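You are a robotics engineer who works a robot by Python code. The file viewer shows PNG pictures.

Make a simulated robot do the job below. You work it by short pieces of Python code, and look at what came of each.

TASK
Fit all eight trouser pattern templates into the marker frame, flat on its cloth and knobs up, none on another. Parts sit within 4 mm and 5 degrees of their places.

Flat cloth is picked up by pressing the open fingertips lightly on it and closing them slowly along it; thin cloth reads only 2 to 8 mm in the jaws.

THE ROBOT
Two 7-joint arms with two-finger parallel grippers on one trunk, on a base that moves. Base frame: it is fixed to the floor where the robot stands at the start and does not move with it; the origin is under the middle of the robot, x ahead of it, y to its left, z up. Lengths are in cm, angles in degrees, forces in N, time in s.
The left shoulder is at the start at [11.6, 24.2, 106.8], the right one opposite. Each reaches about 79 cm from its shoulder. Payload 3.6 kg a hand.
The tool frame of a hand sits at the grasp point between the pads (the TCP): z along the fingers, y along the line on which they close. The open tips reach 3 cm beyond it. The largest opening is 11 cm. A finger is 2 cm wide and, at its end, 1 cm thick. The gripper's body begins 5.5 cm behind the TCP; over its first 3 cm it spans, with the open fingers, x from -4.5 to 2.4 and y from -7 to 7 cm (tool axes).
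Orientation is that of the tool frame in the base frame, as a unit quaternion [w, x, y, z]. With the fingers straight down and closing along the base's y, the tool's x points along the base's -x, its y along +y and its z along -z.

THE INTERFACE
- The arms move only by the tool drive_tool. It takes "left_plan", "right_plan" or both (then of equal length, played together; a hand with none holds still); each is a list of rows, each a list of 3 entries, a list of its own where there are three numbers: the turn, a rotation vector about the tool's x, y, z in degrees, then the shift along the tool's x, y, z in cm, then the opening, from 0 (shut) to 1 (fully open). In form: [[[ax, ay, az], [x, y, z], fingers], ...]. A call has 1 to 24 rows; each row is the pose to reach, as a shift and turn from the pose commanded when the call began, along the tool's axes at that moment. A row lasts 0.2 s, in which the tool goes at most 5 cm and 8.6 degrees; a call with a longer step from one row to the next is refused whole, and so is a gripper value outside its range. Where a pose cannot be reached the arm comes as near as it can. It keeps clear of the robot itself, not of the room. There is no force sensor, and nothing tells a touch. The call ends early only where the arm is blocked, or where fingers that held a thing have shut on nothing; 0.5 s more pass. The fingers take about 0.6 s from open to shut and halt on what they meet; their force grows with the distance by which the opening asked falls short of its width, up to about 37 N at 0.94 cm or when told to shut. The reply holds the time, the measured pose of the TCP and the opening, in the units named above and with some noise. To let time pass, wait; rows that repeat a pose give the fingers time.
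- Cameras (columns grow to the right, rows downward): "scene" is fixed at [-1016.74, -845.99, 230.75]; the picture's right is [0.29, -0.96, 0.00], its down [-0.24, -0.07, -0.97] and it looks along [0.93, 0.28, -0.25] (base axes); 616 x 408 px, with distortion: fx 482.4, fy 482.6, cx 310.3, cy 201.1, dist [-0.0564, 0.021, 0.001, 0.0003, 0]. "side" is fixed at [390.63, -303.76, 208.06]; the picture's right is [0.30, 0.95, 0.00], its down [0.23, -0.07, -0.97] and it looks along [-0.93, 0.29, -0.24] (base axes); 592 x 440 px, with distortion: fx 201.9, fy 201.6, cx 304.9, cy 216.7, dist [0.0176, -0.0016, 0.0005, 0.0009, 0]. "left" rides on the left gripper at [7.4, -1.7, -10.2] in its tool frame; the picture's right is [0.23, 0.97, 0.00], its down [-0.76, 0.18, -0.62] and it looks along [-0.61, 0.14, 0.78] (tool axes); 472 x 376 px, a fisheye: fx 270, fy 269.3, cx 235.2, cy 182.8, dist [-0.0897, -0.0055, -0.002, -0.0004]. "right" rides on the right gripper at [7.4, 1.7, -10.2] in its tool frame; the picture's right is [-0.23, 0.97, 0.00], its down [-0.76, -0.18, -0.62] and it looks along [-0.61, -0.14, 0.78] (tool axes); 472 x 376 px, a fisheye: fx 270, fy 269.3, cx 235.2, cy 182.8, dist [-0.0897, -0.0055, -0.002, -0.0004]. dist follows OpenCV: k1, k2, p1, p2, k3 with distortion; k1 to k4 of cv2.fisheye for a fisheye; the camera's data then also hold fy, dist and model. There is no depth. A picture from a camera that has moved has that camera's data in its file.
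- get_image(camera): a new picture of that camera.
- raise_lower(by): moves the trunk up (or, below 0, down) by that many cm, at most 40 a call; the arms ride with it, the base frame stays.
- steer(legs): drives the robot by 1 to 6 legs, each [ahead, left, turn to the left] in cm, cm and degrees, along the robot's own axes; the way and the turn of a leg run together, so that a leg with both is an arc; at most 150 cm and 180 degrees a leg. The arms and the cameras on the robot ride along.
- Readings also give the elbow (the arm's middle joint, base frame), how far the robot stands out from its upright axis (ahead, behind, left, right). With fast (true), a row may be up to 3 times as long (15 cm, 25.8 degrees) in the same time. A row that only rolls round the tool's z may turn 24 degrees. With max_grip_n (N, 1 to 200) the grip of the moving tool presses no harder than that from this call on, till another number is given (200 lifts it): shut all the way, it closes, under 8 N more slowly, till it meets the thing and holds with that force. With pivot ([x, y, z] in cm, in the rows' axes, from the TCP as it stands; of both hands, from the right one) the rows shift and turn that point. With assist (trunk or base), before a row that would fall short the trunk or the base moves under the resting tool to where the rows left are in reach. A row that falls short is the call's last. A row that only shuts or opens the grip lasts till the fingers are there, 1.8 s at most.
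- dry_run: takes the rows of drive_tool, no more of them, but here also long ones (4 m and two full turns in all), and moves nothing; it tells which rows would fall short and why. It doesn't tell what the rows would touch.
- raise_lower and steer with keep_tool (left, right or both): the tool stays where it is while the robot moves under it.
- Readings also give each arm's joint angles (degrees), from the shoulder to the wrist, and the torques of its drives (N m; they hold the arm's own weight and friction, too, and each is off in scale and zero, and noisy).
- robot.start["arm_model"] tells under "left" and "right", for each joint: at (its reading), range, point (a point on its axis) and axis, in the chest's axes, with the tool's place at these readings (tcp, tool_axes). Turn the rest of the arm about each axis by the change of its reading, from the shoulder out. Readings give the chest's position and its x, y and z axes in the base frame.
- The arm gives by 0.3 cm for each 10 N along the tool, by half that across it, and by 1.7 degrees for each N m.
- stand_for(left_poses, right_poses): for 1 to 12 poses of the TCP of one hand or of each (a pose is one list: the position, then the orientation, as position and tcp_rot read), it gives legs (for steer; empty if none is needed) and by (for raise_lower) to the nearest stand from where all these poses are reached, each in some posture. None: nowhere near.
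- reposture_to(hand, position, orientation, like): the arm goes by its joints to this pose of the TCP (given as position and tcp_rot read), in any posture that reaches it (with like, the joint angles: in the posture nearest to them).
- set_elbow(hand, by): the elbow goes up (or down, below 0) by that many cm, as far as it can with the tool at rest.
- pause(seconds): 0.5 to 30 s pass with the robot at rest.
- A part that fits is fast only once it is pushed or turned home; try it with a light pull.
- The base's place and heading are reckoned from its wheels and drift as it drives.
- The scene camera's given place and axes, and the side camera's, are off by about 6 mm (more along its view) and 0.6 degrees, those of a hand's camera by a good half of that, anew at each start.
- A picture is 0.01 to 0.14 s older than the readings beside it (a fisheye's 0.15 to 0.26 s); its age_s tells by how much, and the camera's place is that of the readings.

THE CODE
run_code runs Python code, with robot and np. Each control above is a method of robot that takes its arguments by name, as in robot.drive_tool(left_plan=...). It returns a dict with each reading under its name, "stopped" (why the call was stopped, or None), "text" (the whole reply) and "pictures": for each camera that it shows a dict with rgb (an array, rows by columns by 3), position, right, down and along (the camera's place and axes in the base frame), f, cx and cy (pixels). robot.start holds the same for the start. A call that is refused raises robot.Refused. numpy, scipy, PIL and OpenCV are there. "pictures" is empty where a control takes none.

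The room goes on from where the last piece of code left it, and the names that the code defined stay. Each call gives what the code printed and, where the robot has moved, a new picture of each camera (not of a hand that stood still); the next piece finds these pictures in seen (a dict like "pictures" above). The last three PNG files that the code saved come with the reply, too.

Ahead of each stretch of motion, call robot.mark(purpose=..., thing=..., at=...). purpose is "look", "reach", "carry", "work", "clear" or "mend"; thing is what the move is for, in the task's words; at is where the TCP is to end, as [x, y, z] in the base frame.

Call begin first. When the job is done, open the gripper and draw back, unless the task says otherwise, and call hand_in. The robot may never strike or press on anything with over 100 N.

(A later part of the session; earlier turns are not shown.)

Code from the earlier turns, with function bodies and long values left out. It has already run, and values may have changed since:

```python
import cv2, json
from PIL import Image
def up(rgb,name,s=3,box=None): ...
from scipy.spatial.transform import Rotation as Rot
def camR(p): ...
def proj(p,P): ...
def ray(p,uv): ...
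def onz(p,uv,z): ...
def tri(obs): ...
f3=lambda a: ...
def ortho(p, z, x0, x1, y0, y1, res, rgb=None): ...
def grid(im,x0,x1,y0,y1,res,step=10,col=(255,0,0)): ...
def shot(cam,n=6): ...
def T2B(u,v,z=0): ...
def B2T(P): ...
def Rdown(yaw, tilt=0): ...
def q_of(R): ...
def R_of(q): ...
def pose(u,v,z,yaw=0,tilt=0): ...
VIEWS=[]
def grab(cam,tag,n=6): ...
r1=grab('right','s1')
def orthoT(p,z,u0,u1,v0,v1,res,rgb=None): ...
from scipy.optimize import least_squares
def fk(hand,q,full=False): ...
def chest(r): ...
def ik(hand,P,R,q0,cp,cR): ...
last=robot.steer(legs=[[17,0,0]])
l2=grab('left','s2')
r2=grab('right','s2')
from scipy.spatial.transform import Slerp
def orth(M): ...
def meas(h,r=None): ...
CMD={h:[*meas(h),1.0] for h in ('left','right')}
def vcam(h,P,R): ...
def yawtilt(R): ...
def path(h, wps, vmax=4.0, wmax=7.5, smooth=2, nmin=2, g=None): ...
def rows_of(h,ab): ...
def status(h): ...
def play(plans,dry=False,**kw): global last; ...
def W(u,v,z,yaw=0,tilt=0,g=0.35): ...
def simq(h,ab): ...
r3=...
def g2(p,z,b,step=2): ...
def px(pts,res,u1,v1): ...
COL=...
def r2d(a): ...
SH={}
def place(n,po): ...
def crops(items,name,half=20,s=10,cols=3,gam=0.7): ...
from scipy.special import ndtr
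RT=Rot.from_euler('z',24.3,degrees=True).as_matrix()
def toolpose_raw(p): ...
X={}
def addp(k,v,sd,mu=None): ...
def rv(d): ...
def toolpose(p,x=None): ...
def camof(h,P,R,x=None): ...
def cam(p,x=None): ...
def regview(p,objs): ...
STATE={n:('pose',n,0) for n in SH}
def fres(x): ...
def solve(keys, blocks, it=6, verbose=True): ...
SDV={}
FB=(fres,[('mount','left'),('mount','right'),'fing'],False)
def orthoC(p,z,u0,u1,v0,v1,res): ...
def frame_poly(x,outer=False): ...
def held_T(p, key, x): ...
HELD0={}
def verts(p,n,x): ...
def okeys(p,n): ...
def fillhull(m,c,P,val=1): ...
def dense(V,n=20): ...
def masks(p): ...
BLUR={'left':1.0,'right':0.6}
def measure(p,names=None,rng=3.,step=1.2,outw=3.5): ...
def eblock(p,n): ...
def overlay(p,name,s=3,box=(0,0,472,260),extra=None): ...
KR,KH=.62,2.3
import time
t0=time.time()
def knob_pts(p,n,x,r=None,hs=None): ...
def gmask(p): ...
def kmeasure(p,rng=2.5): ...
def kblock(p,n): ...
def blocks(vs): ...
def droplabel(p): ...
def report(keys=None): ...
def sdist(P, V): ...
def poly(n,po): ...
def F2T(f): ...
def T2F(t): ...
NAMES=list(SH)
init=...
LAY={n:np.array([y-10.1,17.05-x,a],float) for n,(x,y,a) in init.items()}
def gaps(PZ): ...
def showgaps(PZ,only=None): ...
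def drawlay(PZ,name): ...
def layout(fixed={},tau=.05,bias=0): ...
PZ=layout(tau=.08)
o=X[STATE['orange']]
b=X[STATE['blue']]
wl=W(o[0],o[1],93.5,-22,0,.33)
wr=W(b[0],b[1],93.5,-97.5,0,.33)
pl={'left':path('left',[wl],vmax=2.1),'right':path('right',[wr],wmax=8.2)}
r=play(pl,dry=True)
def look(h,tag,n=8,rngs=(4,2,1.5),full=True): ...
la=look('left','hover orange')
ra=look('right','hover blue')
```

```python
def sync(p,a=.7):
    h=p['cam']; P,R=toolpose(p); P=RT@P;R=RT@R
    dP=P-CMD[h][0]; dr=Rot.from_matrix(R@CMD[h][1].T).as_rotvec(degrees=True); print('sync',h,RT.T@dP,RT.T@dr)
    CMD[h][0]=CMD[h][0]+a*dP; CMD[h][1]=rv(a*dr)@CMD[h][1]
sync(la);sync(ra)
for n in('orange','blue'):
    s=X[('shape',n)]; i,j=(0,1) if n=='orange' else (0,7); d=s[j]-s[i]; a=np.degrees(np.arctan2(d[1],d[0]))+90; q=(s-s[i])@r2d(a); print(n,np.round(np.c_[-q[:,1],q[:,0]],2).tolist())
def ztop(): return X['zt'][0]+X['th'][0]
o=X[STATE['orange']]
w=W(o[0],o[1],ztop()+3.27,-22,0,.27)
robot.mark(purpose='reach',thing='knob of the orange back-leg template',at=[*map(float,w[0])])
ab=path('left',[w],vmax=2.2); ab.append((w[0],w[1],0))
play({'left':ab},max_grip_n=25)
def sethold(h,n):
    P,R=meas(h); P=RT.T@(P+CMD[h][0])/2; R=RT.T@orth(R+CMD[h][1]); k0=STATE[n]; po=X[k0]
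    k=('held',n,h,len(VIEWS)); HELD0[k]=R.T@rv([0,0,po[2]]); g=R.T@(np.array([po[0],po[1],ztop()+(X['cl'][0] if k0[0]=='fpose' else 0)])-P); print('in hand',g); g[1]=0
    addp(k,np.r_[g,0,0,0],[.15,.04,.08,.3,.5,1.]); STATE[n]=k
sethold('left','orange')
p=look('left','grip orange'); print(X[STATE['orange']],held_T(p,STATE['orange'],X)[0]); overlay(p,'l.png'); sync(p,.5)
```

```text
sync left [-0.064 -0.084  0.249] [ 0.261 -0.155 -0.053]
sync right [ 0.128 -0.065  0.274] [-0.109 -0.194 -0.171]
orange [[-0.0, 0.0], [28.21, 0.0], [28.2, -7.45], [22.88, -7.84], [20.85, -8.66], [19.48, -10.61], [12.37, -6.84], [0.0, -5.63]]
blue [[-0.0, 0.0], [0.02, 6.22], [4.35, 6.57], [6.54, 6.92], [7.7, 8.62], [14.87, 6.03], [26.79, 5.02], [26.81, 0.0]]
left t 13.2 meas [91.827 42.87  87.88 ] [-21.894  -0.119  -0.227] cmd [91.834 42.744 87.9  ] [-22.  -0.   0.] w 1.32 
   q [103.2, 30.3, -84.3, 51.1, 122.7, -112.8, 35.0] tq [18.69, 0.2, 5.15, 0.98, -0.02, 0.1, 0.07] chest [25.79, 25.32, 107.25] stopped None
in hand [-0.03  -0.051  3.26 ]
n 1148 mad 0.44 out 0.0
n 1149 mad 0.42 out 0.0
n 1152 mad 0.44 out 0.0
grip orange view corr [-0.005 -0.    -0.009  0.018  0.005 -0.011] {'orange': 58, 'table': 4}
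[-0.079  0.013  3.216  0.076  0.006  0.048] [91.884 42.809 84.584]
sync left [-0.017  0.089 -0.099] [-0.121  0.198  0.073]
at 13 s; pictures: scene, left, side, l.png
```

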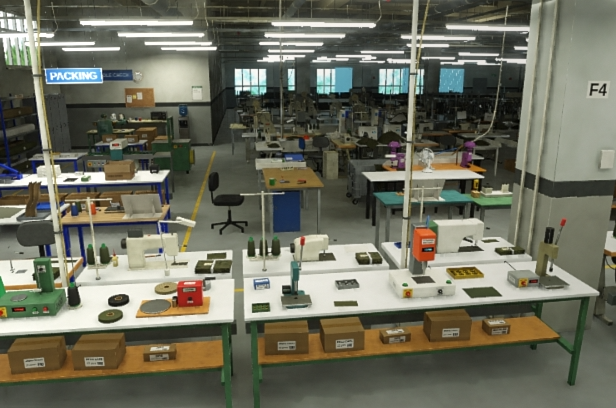

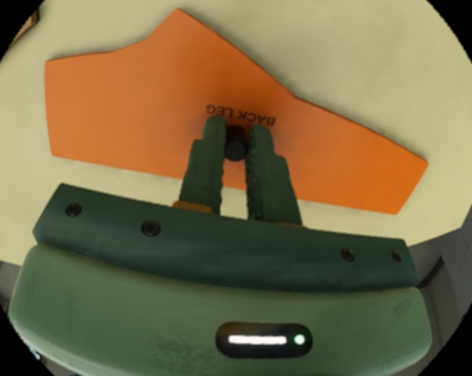

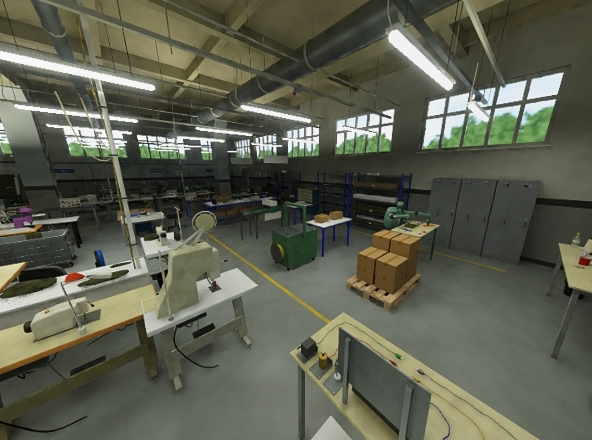

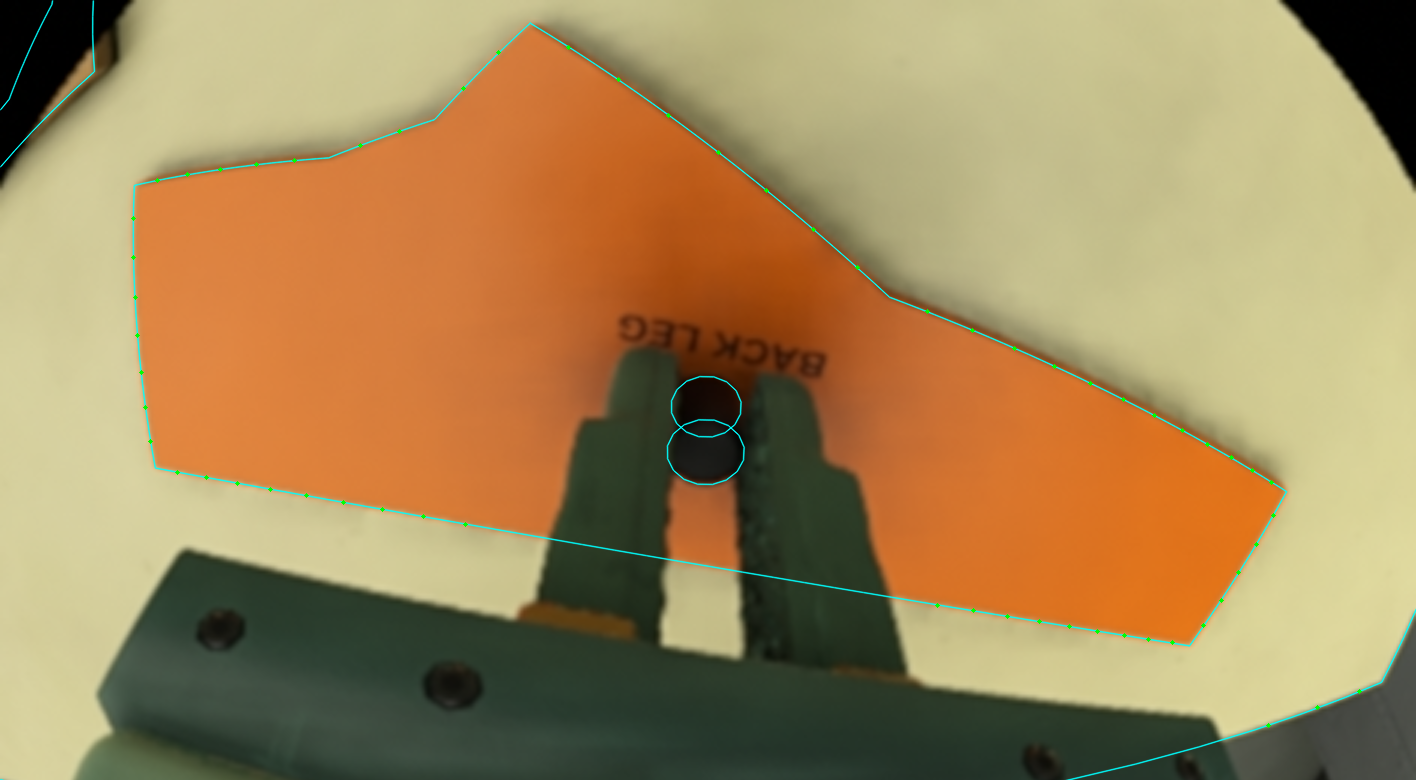

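```python
PZ=layout(tau=.08); showgaps(PZ)
def tool_for(n,po,ztop_):
    k=STATE[n]; g=X[k]; R=rv([0,0,po[2]])@(HELD0[k]@rv(g[3:])).T; P=np.array([po[0],po[1],ztop_])-R@g[:3]
    return (RT@P,RT@R,0)
def mix(a,b,t,dz=None):
    P=a[0]*(1-t)+b[0]*t; R=Slerp([0,1],Rot.from_matrix([a[1],b[1]]))(t).as_matrix()
    if dz is not None: P=np.r_[P[:2],dz]
    return (P,R,a[2]*(1-t)+b[2]*t)
def arc(h,end,zhigh,turn=None,lift=2.2,drop=1.2,vmax=3.5,wmax=7.5,g=None):
    # smooth lift / travel / sink path; turn = signed yaw change (deg) if the way round matters
    P0,R0,g0=CMD[h]; P1,R1,g1=end
    D=R1@R0.T; a=np.degrees(np.arctan2(D[1,0]-D[0,1],D[0,0]+D[1,1]))
    if turn is not None: a+=360*np.round((turn-a)/360)
    rest=Rot.from_matrix((rv([0,0,a])@R0).T@R1).as_rotvec(degrees=True)
    z0=min(P0[2]+lift,zhigh); z1=min(P1[2]+drop,zhigh)
    wps=[(np.r_[P0[:2],z0],R0,g0)] if lift>0 else []
    for t in np.linspace(0,1,41)[1:]:
        z=zhigh-(zhigh-z0)*max(0,1-t/.2)**2-(zhigh-z1)*max(0,1-(1-t)/.2)**2
        wps.append((np.r_[(P0*(1-t)+P1*t)[:2],z],rv([0,0,a*t])@R0@rv(rest*t),g0+(g1-g0)*min(1,2*t)))
    keep=CMD[h]; rows=[]
    if lift>0:
        rows=[mix(tuple(keep),wps[0],.4),wps[0]]; CMD[h]=list(wps[0]); wps=wps[1:]
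    rows+=path(h,wps,vmax,wmax); CMD[h]=keep
    if drop>0: rows.append(end)
    return rows
def zhov(): return X['zt'][0]+X['fh'][0]+X['th'][0]+.45
def rehold(n):
    k=STATE[n]; k2=(*k[:3],len(VIEWS)); HELD0[k2]=HELD0[k]; addp(k2,X[k],[.04,.02,.03,.15,.4,.3]); STATE[n]=k2
def heldpose(p,n):
    P,R=held_T(p,STATE[n],X); e=Rot.from_matrix(R).as_euler('zyx',degrees=True); return np.array([P[0],P[1],e[0]]),P[2],e[1:]
w=tool_for('orange',PZ['orange'],zhov())
ab=arc('left',w,91.8); r=play({'left':ab},dry=True)
if 'fall short' not in r['text']:
    robot.mark(purpose='carry',thing='orange back-leg template into the marker frame',at=[*map(float,tool_for('orange',PZ['orange'],ztop()+.2)[0])])
    play({'left':ab}); k0=STATE['orange']; rehold('orange')
    p=look('left','over orange'); print(X[k0],X[STATE['orange']],heldpose(p,'orange')); overlay(p,'l.png'); report(['zt','th','fh','frame',('mount','left')])
    up(p['rgb'],'c.png',3,(0,0,472,260))
```

```text
('orange', 'frame') [0.06 0.05 0.06]
('orange', 'teal') [0.24 0.27 0.25 0.2  0.16 0.27 0.22]
('orange', 'yellow') [0.14 0.25]
('orange', 'red') [0.32 0.28 0.46]
('orange', 'pink') [0.29 0.28 0.32 0.14 0.29]
('orange', 'white') [ 0.13 -0.04  0.11 -0.02]
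('purple', 'frame') [0.15 0.14 0.16]
('purple', 'teal') [0.19 0.21 0.22 0.19]
('purple', 'blue') [0.24 0.23 0.23 0.25]
('teal', 'frame') [0.11 0.13]
('teal', 'blue') [0.32 0.19 0.24]
('teal', 'pink') [0.18 0.15 0.22]
('yellow', 'blue') [0.24 0.32 0.32 0.29]
('yellow', 'red') [0.2  0.23 0.2  0.22]
('yellow', 'pink') [0.21 0.22 0.22 0.21]
('blue', 'frame') [0.05 0.14 0.05]
('blue', 'red') [0.22 0.23 0.34 0.19 0.21 0.24 0.16 0.22]
('blue', 'pink') [0.23 0.21 0.17]
('red', 'frame') [0.14 0.13]
('red', 'white') [0.17 0.16 0.34 0.18]
('white', 'frame') [0.07 0.11 0.12 0.05]
16 rows: every row is in reach
left t 16.9 meas [74.417  8.686 89.24 ] [-0.399 -0.071 -0.336] cmd [74.573  8.568 89.282] [-0.099 -0.052 -0.19 ] w 1.31 
   q [114.2, 4.6, -97.9, 86.3, 130.0, -100.1, 110.5] tq [15.55, 0.43, 7.27, -1.19, 0.0, 0.17, 0.01] chest [25.79, 25.31, 107.25] stopped None
n 1247 mad 0.44 out 0.0
n 1253 mad 0.45 out 0.0
n 1255 mad 0.45 out 0.0
over orange view corr [ 0.034  0.013  0.058  0.029  0.052 -0.021] {'orange': 59, 'teal': 3, 'fin': 7, 'fout': 27, 'table': 4}
[-0.089  0.01   3.243  0.076  0.026 -0.003] [-0.075  0.019  3.209  0.132 -0.054  0.064] (array([74.527,  8.681,  0.586]), np.float64(86.14394134029124), array([ 0.013, -0.075]))
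zt [83.976] [0.068]
th [0.573] [0.054]
fh [1.018] [0.056]
frame [68.414 12.301  0.762 20.088 34.08   2.001  2.018] [0.037 0.031 0.055 0.028 0.033 0.007 0.041]
('mount', 'left') [-0.354  0.052  0.045  0.023 -0.138 -0.181] [0.032 0.022 0.033 0.046 0.066 0.062]
at 17 s; pictures: scene, left, side, l.png, c.png
```

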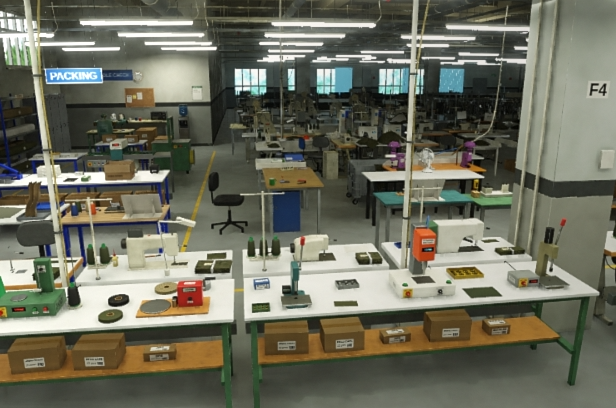

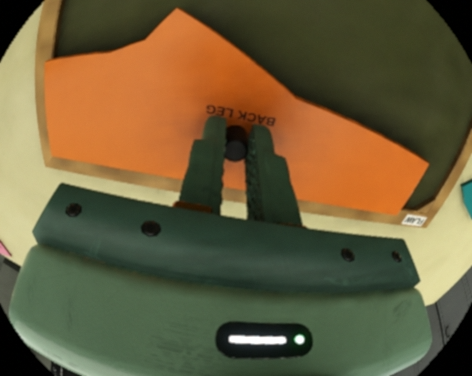

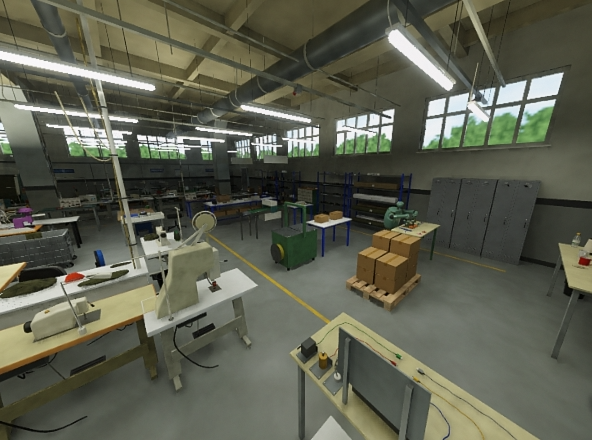

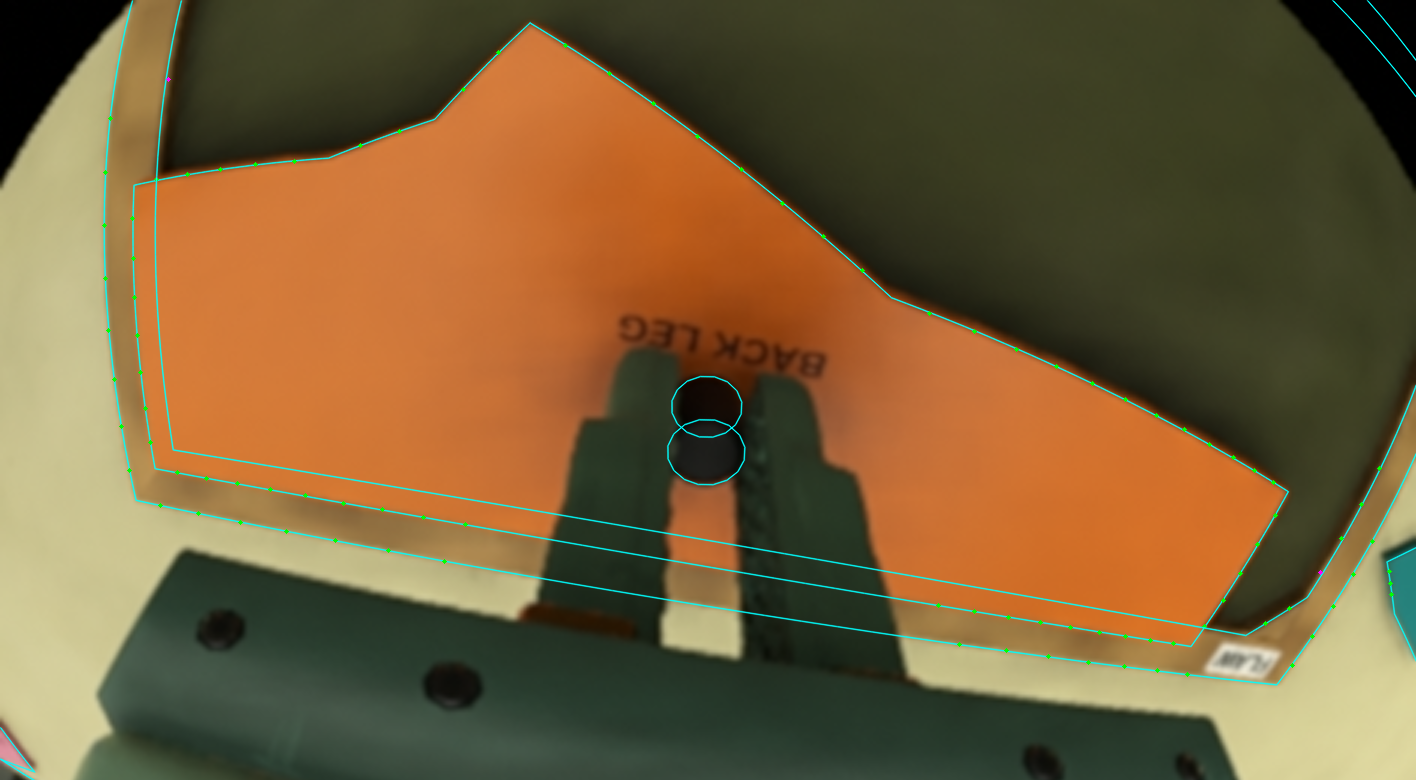

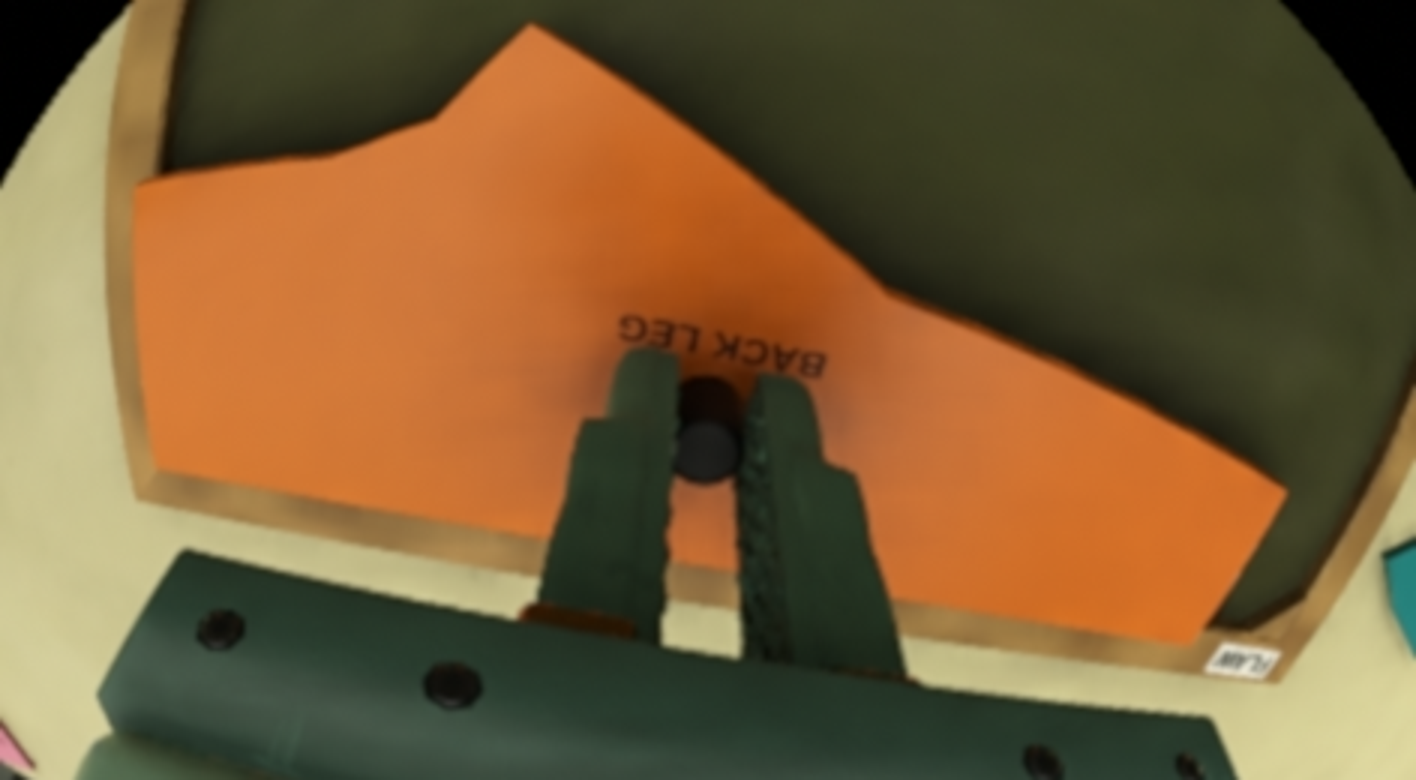

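```python
def wallprof(p,e,t0,t1):
    V=verts(p,'fin',X); a,b=V[e],V[(e+1)%5]; T=(b-a)/np.linalg.norm(b-a); N=np.array([-T[1],T[0],0]); c=cam(p)
    P=a+(b-a)*np.linspace(t0,t1,30)[:,None]; dz=np.arange(.8,-1.61,-.1)
    uv=proj(c,P[:,None]+dz[None,:,None]*np.array([0,0,1.])).astype(np.float32)
    pr=cv2.remap(p['f32'],uv[...,0],uv[...,1],cv2.INTER_LINEAR).mean(0)
    d=P.mean(0)-c['position']; print(p['tag'],p['cam'],'edge',e,'tan',round(abs(d@N/d[2]),2)); print(np.round(dz,1).tolist()); print(np.round(pr).astype(int).T)
print(frame_poly(X))
wallprof(p,2,.3,.52); wallprof(p,0,.15,.45); wallprof(r2,3,.15,.3); wallprof(r1,3,.03,.2); wallprof(r1,0,.2,.8)
crops([(p,(52,35)),(p,(435,190))],'c.png',30,10,2)
```

```text
[[76.213 29.446]
 [58.144 29.206]
 [58.598 -4.871]
 [78.684 -4.604]
 [78.258 27.455]]
over orange left edge 2 tan 0.82
[0.8, 0.7, 0.6, 0.5, 0.4, 0.3, 0.2, 0.1, 0.0, -0.1, -0.2, -0.3, -0.4, -0.5, -0.6, -0.7, -0.8, -0.9, -1.0, -1.1, -1.2, -1.3, -1.4, -1.5, -1.6]
[[93 92 91 90 89 88 84 78 70 60 46 33 25 22 21 21 22 23 23 24 25 27 28 29 29]
 [73 72 71 71 70 69 66 61 54 45 34 23 17 16 17 18 20 22 23 24 26 27 28 29 30]
 [40 40 39 39 39 39 37 34 30 24 16  9  6  6  7  9 11 12 13 14 15 16 17 17 17]]
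over orange left edge 0 tan 1.52
[0.8, 0.7, 0.6, 0.5, 0.4, 0.3, 0.2, 0.1, 0.0, -0.1, -0.2, -0.3, -0.4, -0.5, -0.6, -0.7, -0.8, -0.9, -1.0, -1.1, -1.2, -1.3, -1.4, -1.5, -1.6]
[[130 134 138 141 145 147 144 133 114  90  69  57  53  52  52  54  55  56  57  59  60  61  62  62  63]
 [100 103 106 109 112 114 112 103  88  68  49  40  39  41  45  49  53  56  58  60  61  63  63  64  64]
 [ 54  56  57  59  62  64  65  61  51  36  22  16  16  19  23  27  30  32  33  35  35  36  36  36  37]]
s2 right edge 3 tan 0.47
[0.8, 0.7, 0.6, 0.5, 0.4, 0.3, 0.2, 0.1, 0.0, -0.1, -0.2, -0.3, -0.4, -0.5, -0.6, -0.7, -0.8, -0.9, -1.0, -1.1, -1.2, -1.3, -1.4, -1.5, -1.6]
[[137 142 148 152 153 152 147 137 124 109  93  79  68  61  57  57  59  61  63  64  65  65  65  65  65]
 [119 122 125 128 128 126 120 111  99  86  72  61  52  48  47  49  53  57  61  63  65  66  67  68  68]
 [ 74  76  79  81  82  80  76  69  59  47  36  27  21  18  19  22  26  31  34  37  38  39  39  39  39]]
s1 right edge 3 tan 0.99
[0.8, 0.7, 0.6, 0.5, 0.4, 0.3, 0.2, 0.1, 0.0, -0.1, -0.2, -0.3, -0.4, -0.5, -0.6, -0.7, -0.8, -0.9, -1.0, -1.1, -1.2, -1.3, -1.4, -1.5, -1.6]
[[168 169 169 169 167 162 152 138 119  99  80  65  56  54  57  61  66  68  69  70  70  69  69  69  69]
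 [133 134 134 135 133 129 122 109  93  75  59  47  42  43  49  56  63  67  70  71  72  72  72  72  72]
 [ 77  78  79  80  81  79  74  65  53  39  26  18  15  17  23  30  36  40  41  42  42  42  42  42  42]]
s1 right edge 0 tan 1.21
[0.8, 0.7, 0.6, 0.5, 0.4, 0.3, 0.2, 0.1, 0.0, -0.1, -0.2, -0.3, -0.4, -0.5, -0.6, -0.7, -0.8, -0.9, -1.0, -1.1, -1.2, -1.3, -1.4, -1.5, -1.6]
[[158 158 158 157 156 153 146 134 118 100  84  72  65  62  61  62  63  63  63  63  64  64  65  65  66]
 [124 125 125 125 124 122 117 107  93  77  64  54  50  49  51  54  57  60  62  63  64  66  67  68  68]
 [ 70  71  72  73  74  75  72  64  53  40  29  22  19  20  23  27  31  33  35  36  37  38  39  39  40]]
at 17 s; pictures: c.png
```

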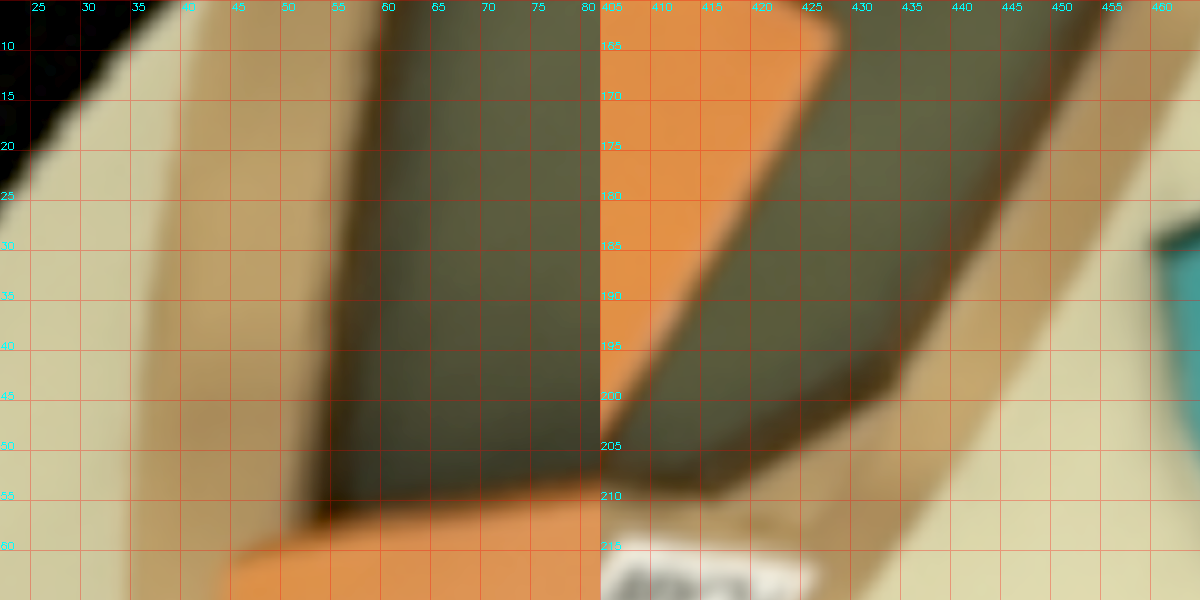

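```python
addp('cl',[.4],.04); addp('th',[.58],.03,[.6])
import inspect
def remeasure(rng=1.5,vs=None):
    for q in vs or VIEWS: measure(q,rng=rng,outw=2.5,step=1.0); kmeasure(q,rng); droplabel(q)
    solve(list(X),blocks(VIEWS)+[FB],it=3)
remeasure(2); report(['zt','th','fh','cl','frame'])
def snug(n,po,want,others={},ws=None):
    # pose of n with chosen gaps to the frame / neighbours (dict name->gap)
    G0=gaps({n:po,**others}); sel={m:G0[(n,m)]<.62 for m in want}
    def f(z):
        G=gaps({n:z,**others}); return np.concatenate([G[(n,m)][sel[m]]-g for m,g in want.items()]+[.01*(z-po)])
    return least_squares(f,po).x
def zrest(): return X['zt'][0]+X['cl'][0]+X['th'][0]
def goto_piece(h,n,p,pts):
    # rows that bring the held piece from its measured pose (view p) to the given (pose,z) list
    P,R=toolpose(p); P=RT@P; R=RT@R; dP=CMD[h][0]-P; dR=CMD[h][1]@R.T; print('bias',RT.T@dP,Rot.from_matrix(dR).as_rotvec(degrees=True))
    out=[]
    for po,z in pts:
        w=tool_for(n,po,z); out.append((w[0]+dP,dR@w[1],0))
    return out
tg=snug('orange',PZ['orange'],{'frame':.04}); print(tg,heldpose(p,'orange'))
off=np.array([-.2,.2,0])
ab=goto_piece('left','orange',p,[(tg+off,zrest()+.8),(tg+off,zrest()+.35),(tg+off*.8,zrest()+.12),(tg+off*.2,zrest()+.08),(tg,zrest()+.0)])
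play({'left':ab}); rehold('orange')
p=look('left','set orange',rngs=(3,2,2)); hp=heldpose(p,'orange'); print(X[STATE['orange']],hp,zrest()); showgaps({'orange':hp[0]}); overlay(p,'l.png'); up(p['rgb'],'c.png',3,(0,0,472,260))
```

```text
n 1378 mad 0.46 out 0.0
zt [83.944] [0.049]
th [0.613] [0.027]
fh [1.011] [0.032]
cl [0.4] [0.04]
frame [68.436 12.315  0.739 20.094 34.101  2.002  2.042] [0.036 0.031 0.054 0.028 0.033 0.007 0.032]
[74.696  8.518  0.784] (array([74.528,  8.68 ,  0.592]), np.float64(86.13999401253383), array([-0.048, -0.062]))
bias [ 0.115 -0.114 -0.066] [ 0.153 -0.013  0.293]
left t 18.3 meas [74.494  8.662 88.19 ] [ 0.049 -0.384 -0.151] cmd [74.744  8.401 88.099] [ 0.094 -0.1   -0.128] w 1.31 
   q [112.9, 4.1, -98.4, 85.4, 129.0, -99.5, 110.1] tq [15.52, 1.94, 6.42, -2.82, -1.37, 0.29, 0.05] chest [25.8, 25.34, 107.31] stopped None
n 1436 mad 0.46 out 0.0
n 1447 mad 0.46 out 0.0
n 1451 mad 0.46 out 0.0
set orange view corr [ 0.042  0.021  0.009 -0.036  0.048  0.013] {'orange': 47, 'fin': 6, 'fout': 13, 'table': 4}
[-0.078  0.017  3.223  0.218  0.03   0.029] (array([74.546,  8.62 ,  0.967]), np.float64(85.00122243683334), array([0.429, 0.133])) 84.96279188124376
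('orange', 'frame') [0.22 0.14 0.14]
at 18 s; pictures: scene, left, side, l.png, c.png
```

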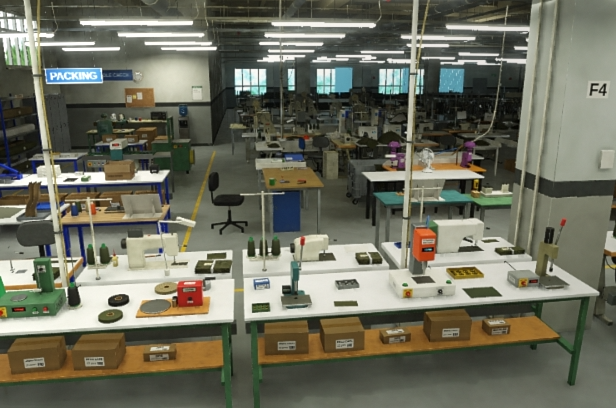

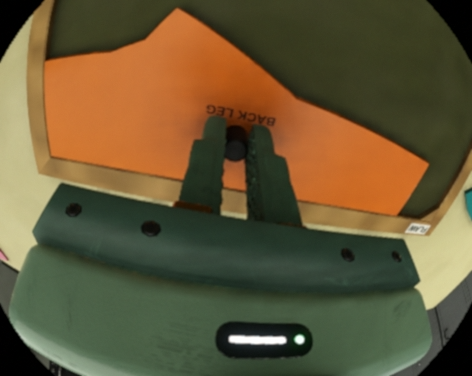

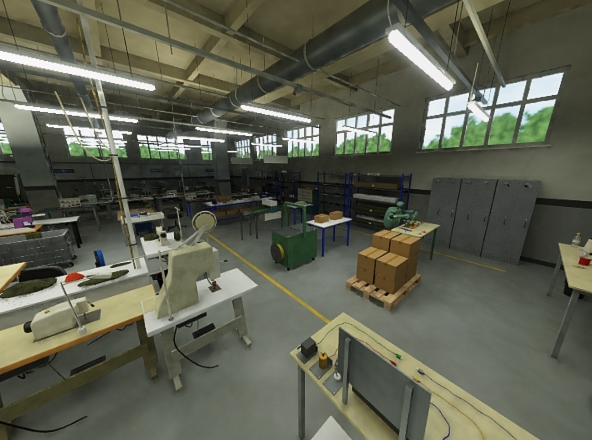

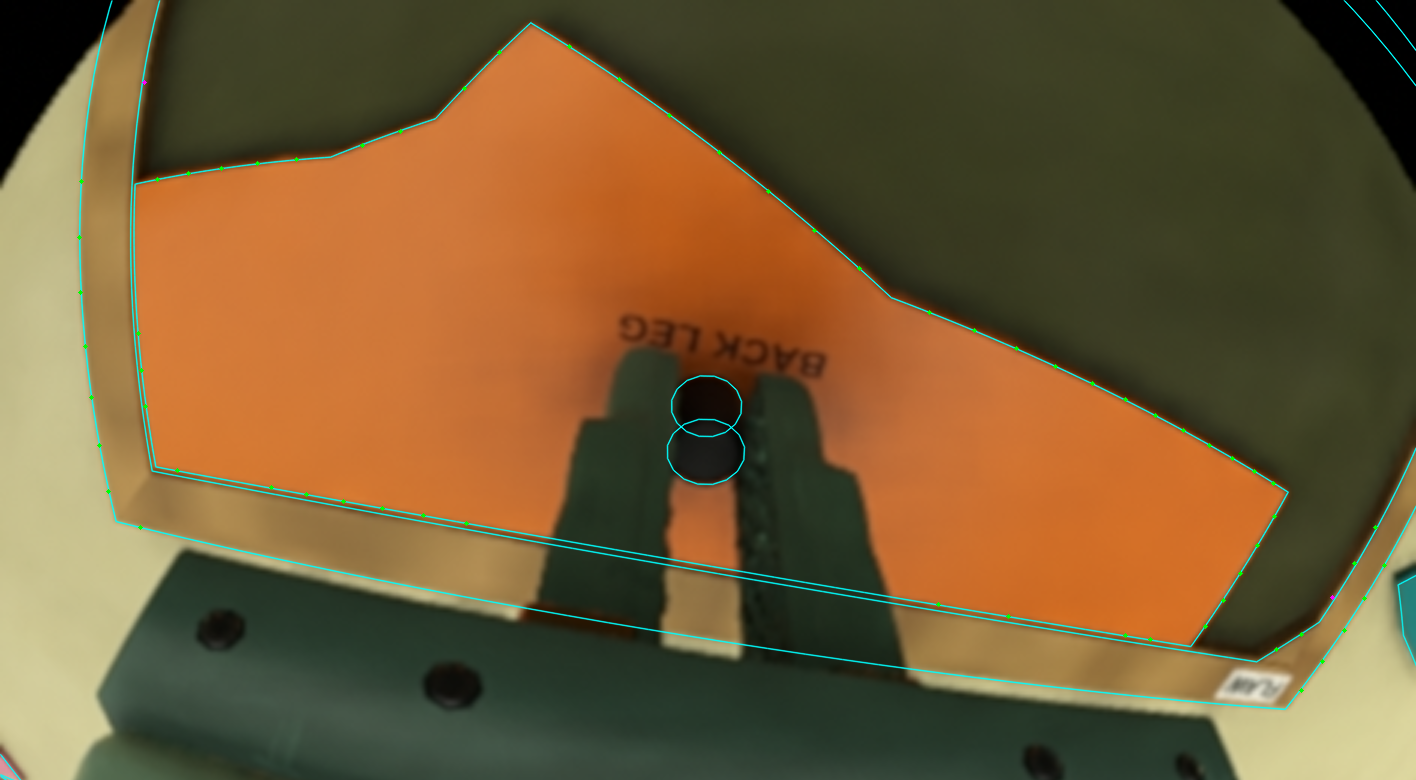

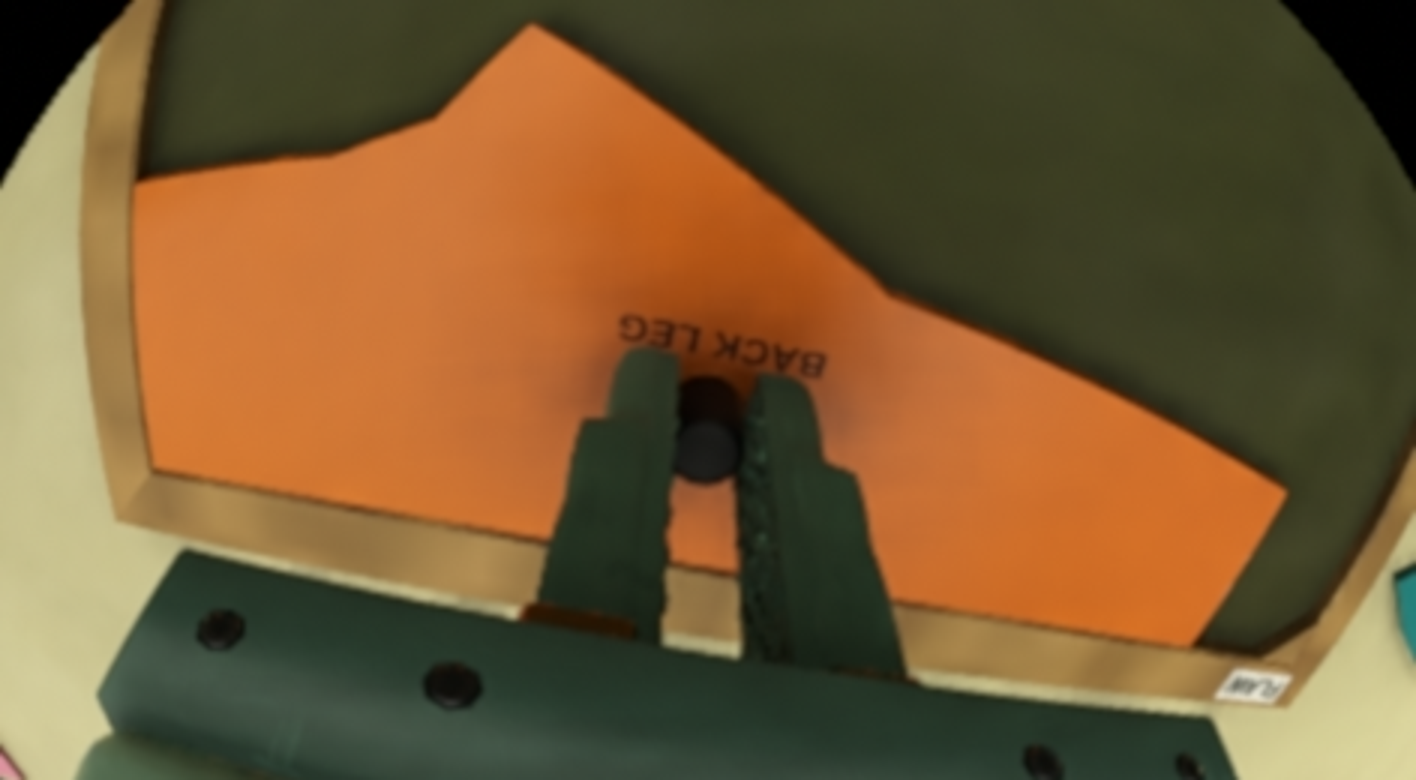

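```python
def wrench(h,t0,r=None):
    r=r or last; q=np.array(r[h+'_joint angles'],float); cp,cR=chest(r); P,R=fk(h,q); P=P+R@[0,0,3.5]; J=[]
    for i in range(7):
        d=q.copy(); d[i]+=.01; P2,R2=fk(h,d); P2=P2+R2@[0,0,3.5]
        J.append(np.r_[RT.T@cR@(P2-P)/100,RT.T@cR@Rot.from_matrix(R2@R.T).as_rotvec()]/np.radians(.01))
    J=np.array(J); dt=np.array(r[h+'_joint torques'])-t0; w=1/np.array([.6,.6,.4,.4,.08,.08,.04])
    A=np.vstack([J*w[:,None],np.diag([.02,.02,.02,3,3,3])]); s=np.linalg.lstsq(A,np.r_[dt*w,np.zeros(6)],rcond=None)[0]
    print('force by hand on world (u,v,z) N',np.round(s[:3],1),'moment',np.round(s[3:],2),'res',np.round(J@s-dt,2)); return s
wrench('left',np.array([15.55, 0.43, 7.27, -1.19, 0.0, 0.17, 0.01]))
crops([(p,(52,70)),(p,(65,150)),(p,(300,200)),(p,(405,200))],'c.png',25,10,2)
```

```text
force by hand on world (u,v,z) N [ 6.7 -2.  -4.4] moment [-0.21 -0.01  0.04] res [-0.2  -0.46  0.1  -0.23  0.01 -0.02  0.  ]
at 18 s; pictures: c.png
```

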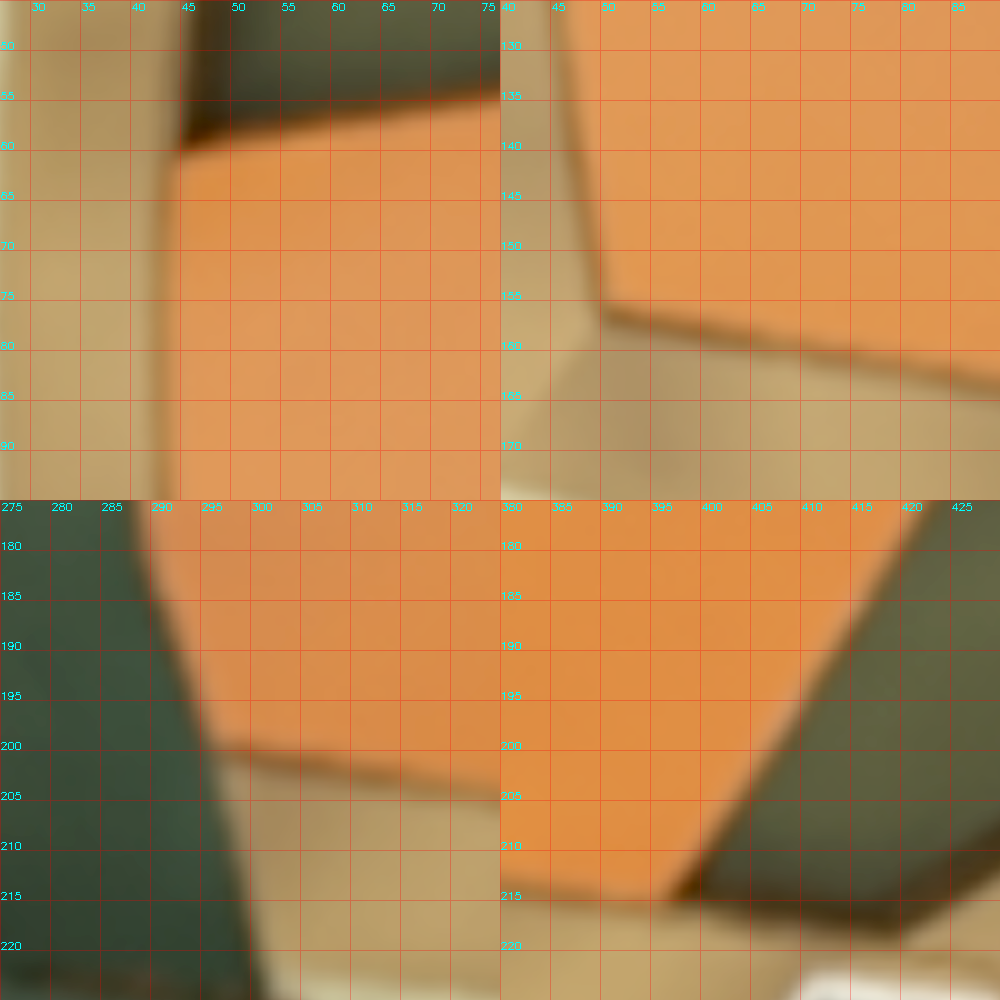

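```python
def nudge(h,du,dv,dz,dyaw=0,g=None): P,R,g0=CMD[h]; return (P+RT@np.array([du,dv,dz]),rv([0,0,dyaw])@R,g0 if g is None else g)
tq0=np.array([15.55, 0.43, 7.27, -1.19, 0.0, 0.17, 0.01])
play({'left':[nudge('left',-.03,-.16,.06)]}); wrench('left',tq0); rehold('orange')
p=look('left','set orange2',rngs=(2,2)); hp=heldpose(p,'orange'); print(X[STATE['orange']],hp,zrest()); showgaps({'orange':hp[0]})
crops([(p,(52,70)),(p,(65,150)),(p,(300,200)),(p,(405,200))],'c.png',25,10,2)
```

```text
left t 18.8 meas [74.485  8.666 88.19 ] [ 0.074 -0.472 -0.015] cmd [74.714  8.241 88.159] [ 0.094 -0.1   -0.128] w 1.31 
   q [113.0, 4.2, -98.5, 85.6, 129.0, -99.4, 110.3] tq [16.8, 0.98, 7.32, -1.96, -0.82, 0.53, 0.09] chest [25.85, 25.37, 107.3] stopped None
force by hand on world (u,v,z) N [ 3.7 -2.5 -1.1] moment [-0.15 -0.13  0.08] res [-0.72 -0.34  0.37 -0.35  0.01 -0.03  0.  ]
n 1524 mad 0.45 out 0.0
n 1525 mad 0.45 out 0.0
set orange2 view corr [ 0.054  0.003  0.005 -0.053  0.032  0.012] {'orange': 48, 'fin': 6, 'fout': 13, 'table': 4}
[-0.08   0.018  3.225  0.216  0.059  0.03 ] (array([74.546,  8.609,  0.991]), np.float64(84.99167215291475), array([0.45 , 0.188])) 84.95922423914844
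('orange', 'frame') [0.22 0.12 0.12]
at 19 s; pictures: scene, side, c.png
```

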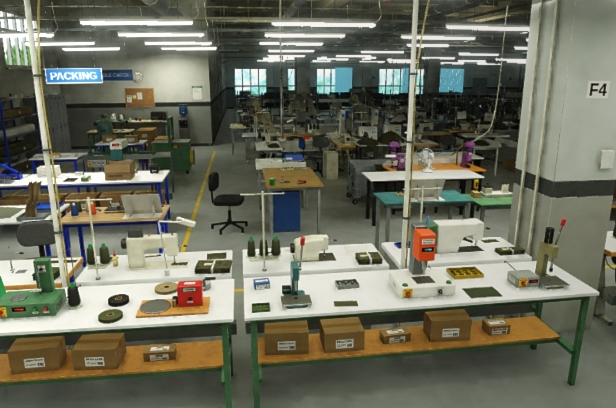

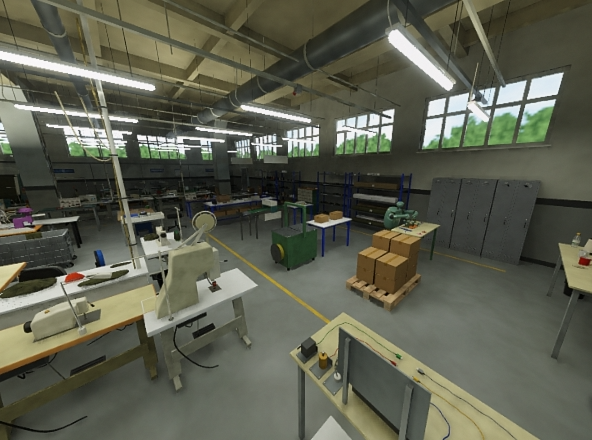

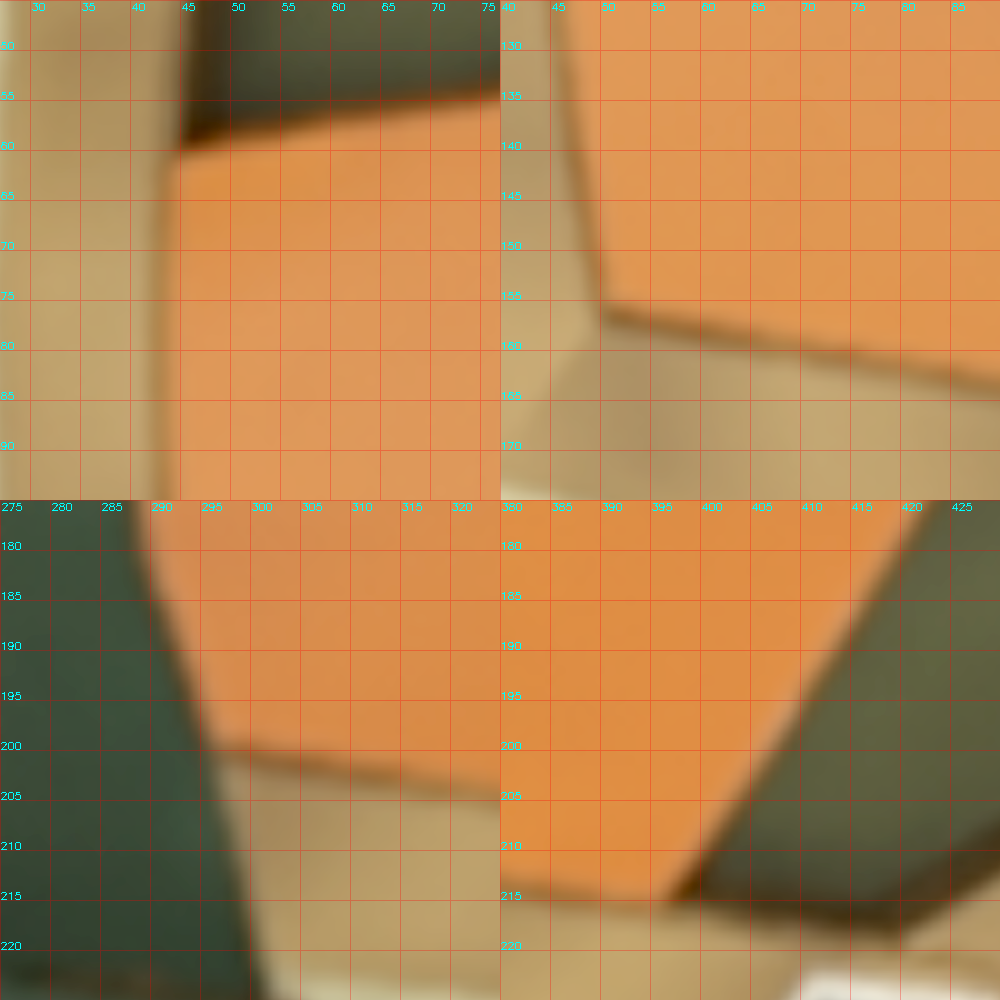

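```python
def release(h,n,p,up=5.5,back=(0,0),g=.27):
    hp=heldpose(p,n)
    ab=[nudge(h,*back,0,g=g)]+[nudge(h,*back,z*up,g=g) for z in(.2,.65,1)]
    robot.mark(purpose='clear',thing=n+' template',at=[*map(float,ab[-1][0])])
    play({h:ab})
    k=('fpose',n,len(VIEWS)); addp(k,hp[0],[.15,.15,1.]); STATE[n]=k
    q=look(h,'after '+n,rngs=(3,2,2)); print(n,'held',hp[0],'now',X[k]); sync(q,1.); return q
def placed(): return {n:X[k] for n,k in STATE.items() if k[0]=='fpose'}
p=release('left','orange',p); showgaps(placed()); overlay(p,'l.png'); up(p['rgb'],'c.png',3,(0,0,472,260)); report(['zt','th','fh','cl','frame'])
```

```text
left t 20.4 meas [74.778  8.391 93.78 ] [ 0.073 -0.185 -0.312] cmd [74.714  8.241 93.659] [ 0.094 -0.1   -0.128] w 3.0 
   q [119.4, 3.7, -96.5, 83.8, 137.0, -103.8, 110.9] tq [14.71, 0.6, 6.54, -1.61, 0.05, 0.11, 0.03] chest [25.88, 25.3, 107.32] stopped None
n 1650 mad 0.45 out 0.0
n 1655 mad 0.45 out 0.0
n 1655 mad 0.46 out 0.01
after orange view corr [-0.013  0.009  0.03   0.019 -0.005 -0.015] {'orange': 36, 'teal': 14, 'pink': 5, 'fin': 20, 'fout': 32, 'table': 6}
orange held [74.546  8.609  0.991] now [74.575  8.614  0.827]
sync left [-0.019  0.135  0.126] [-0.154  0.068 -0.043]
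('orange', 'frame') [0.14 0.13 0.14]
zt [83.949] [0.04]
th [0.614] [0.026]
fh [1.012] [0.03]
cl [0.435] [0.026]
frame [68.407 12.31   0.717 20.087 34.096  2.01   2.041] [0.031 0.026 0.052 0.027 0.032 0.006 0.026]
at 20 s; pictures: scene, left, side, l.png, c.png
```

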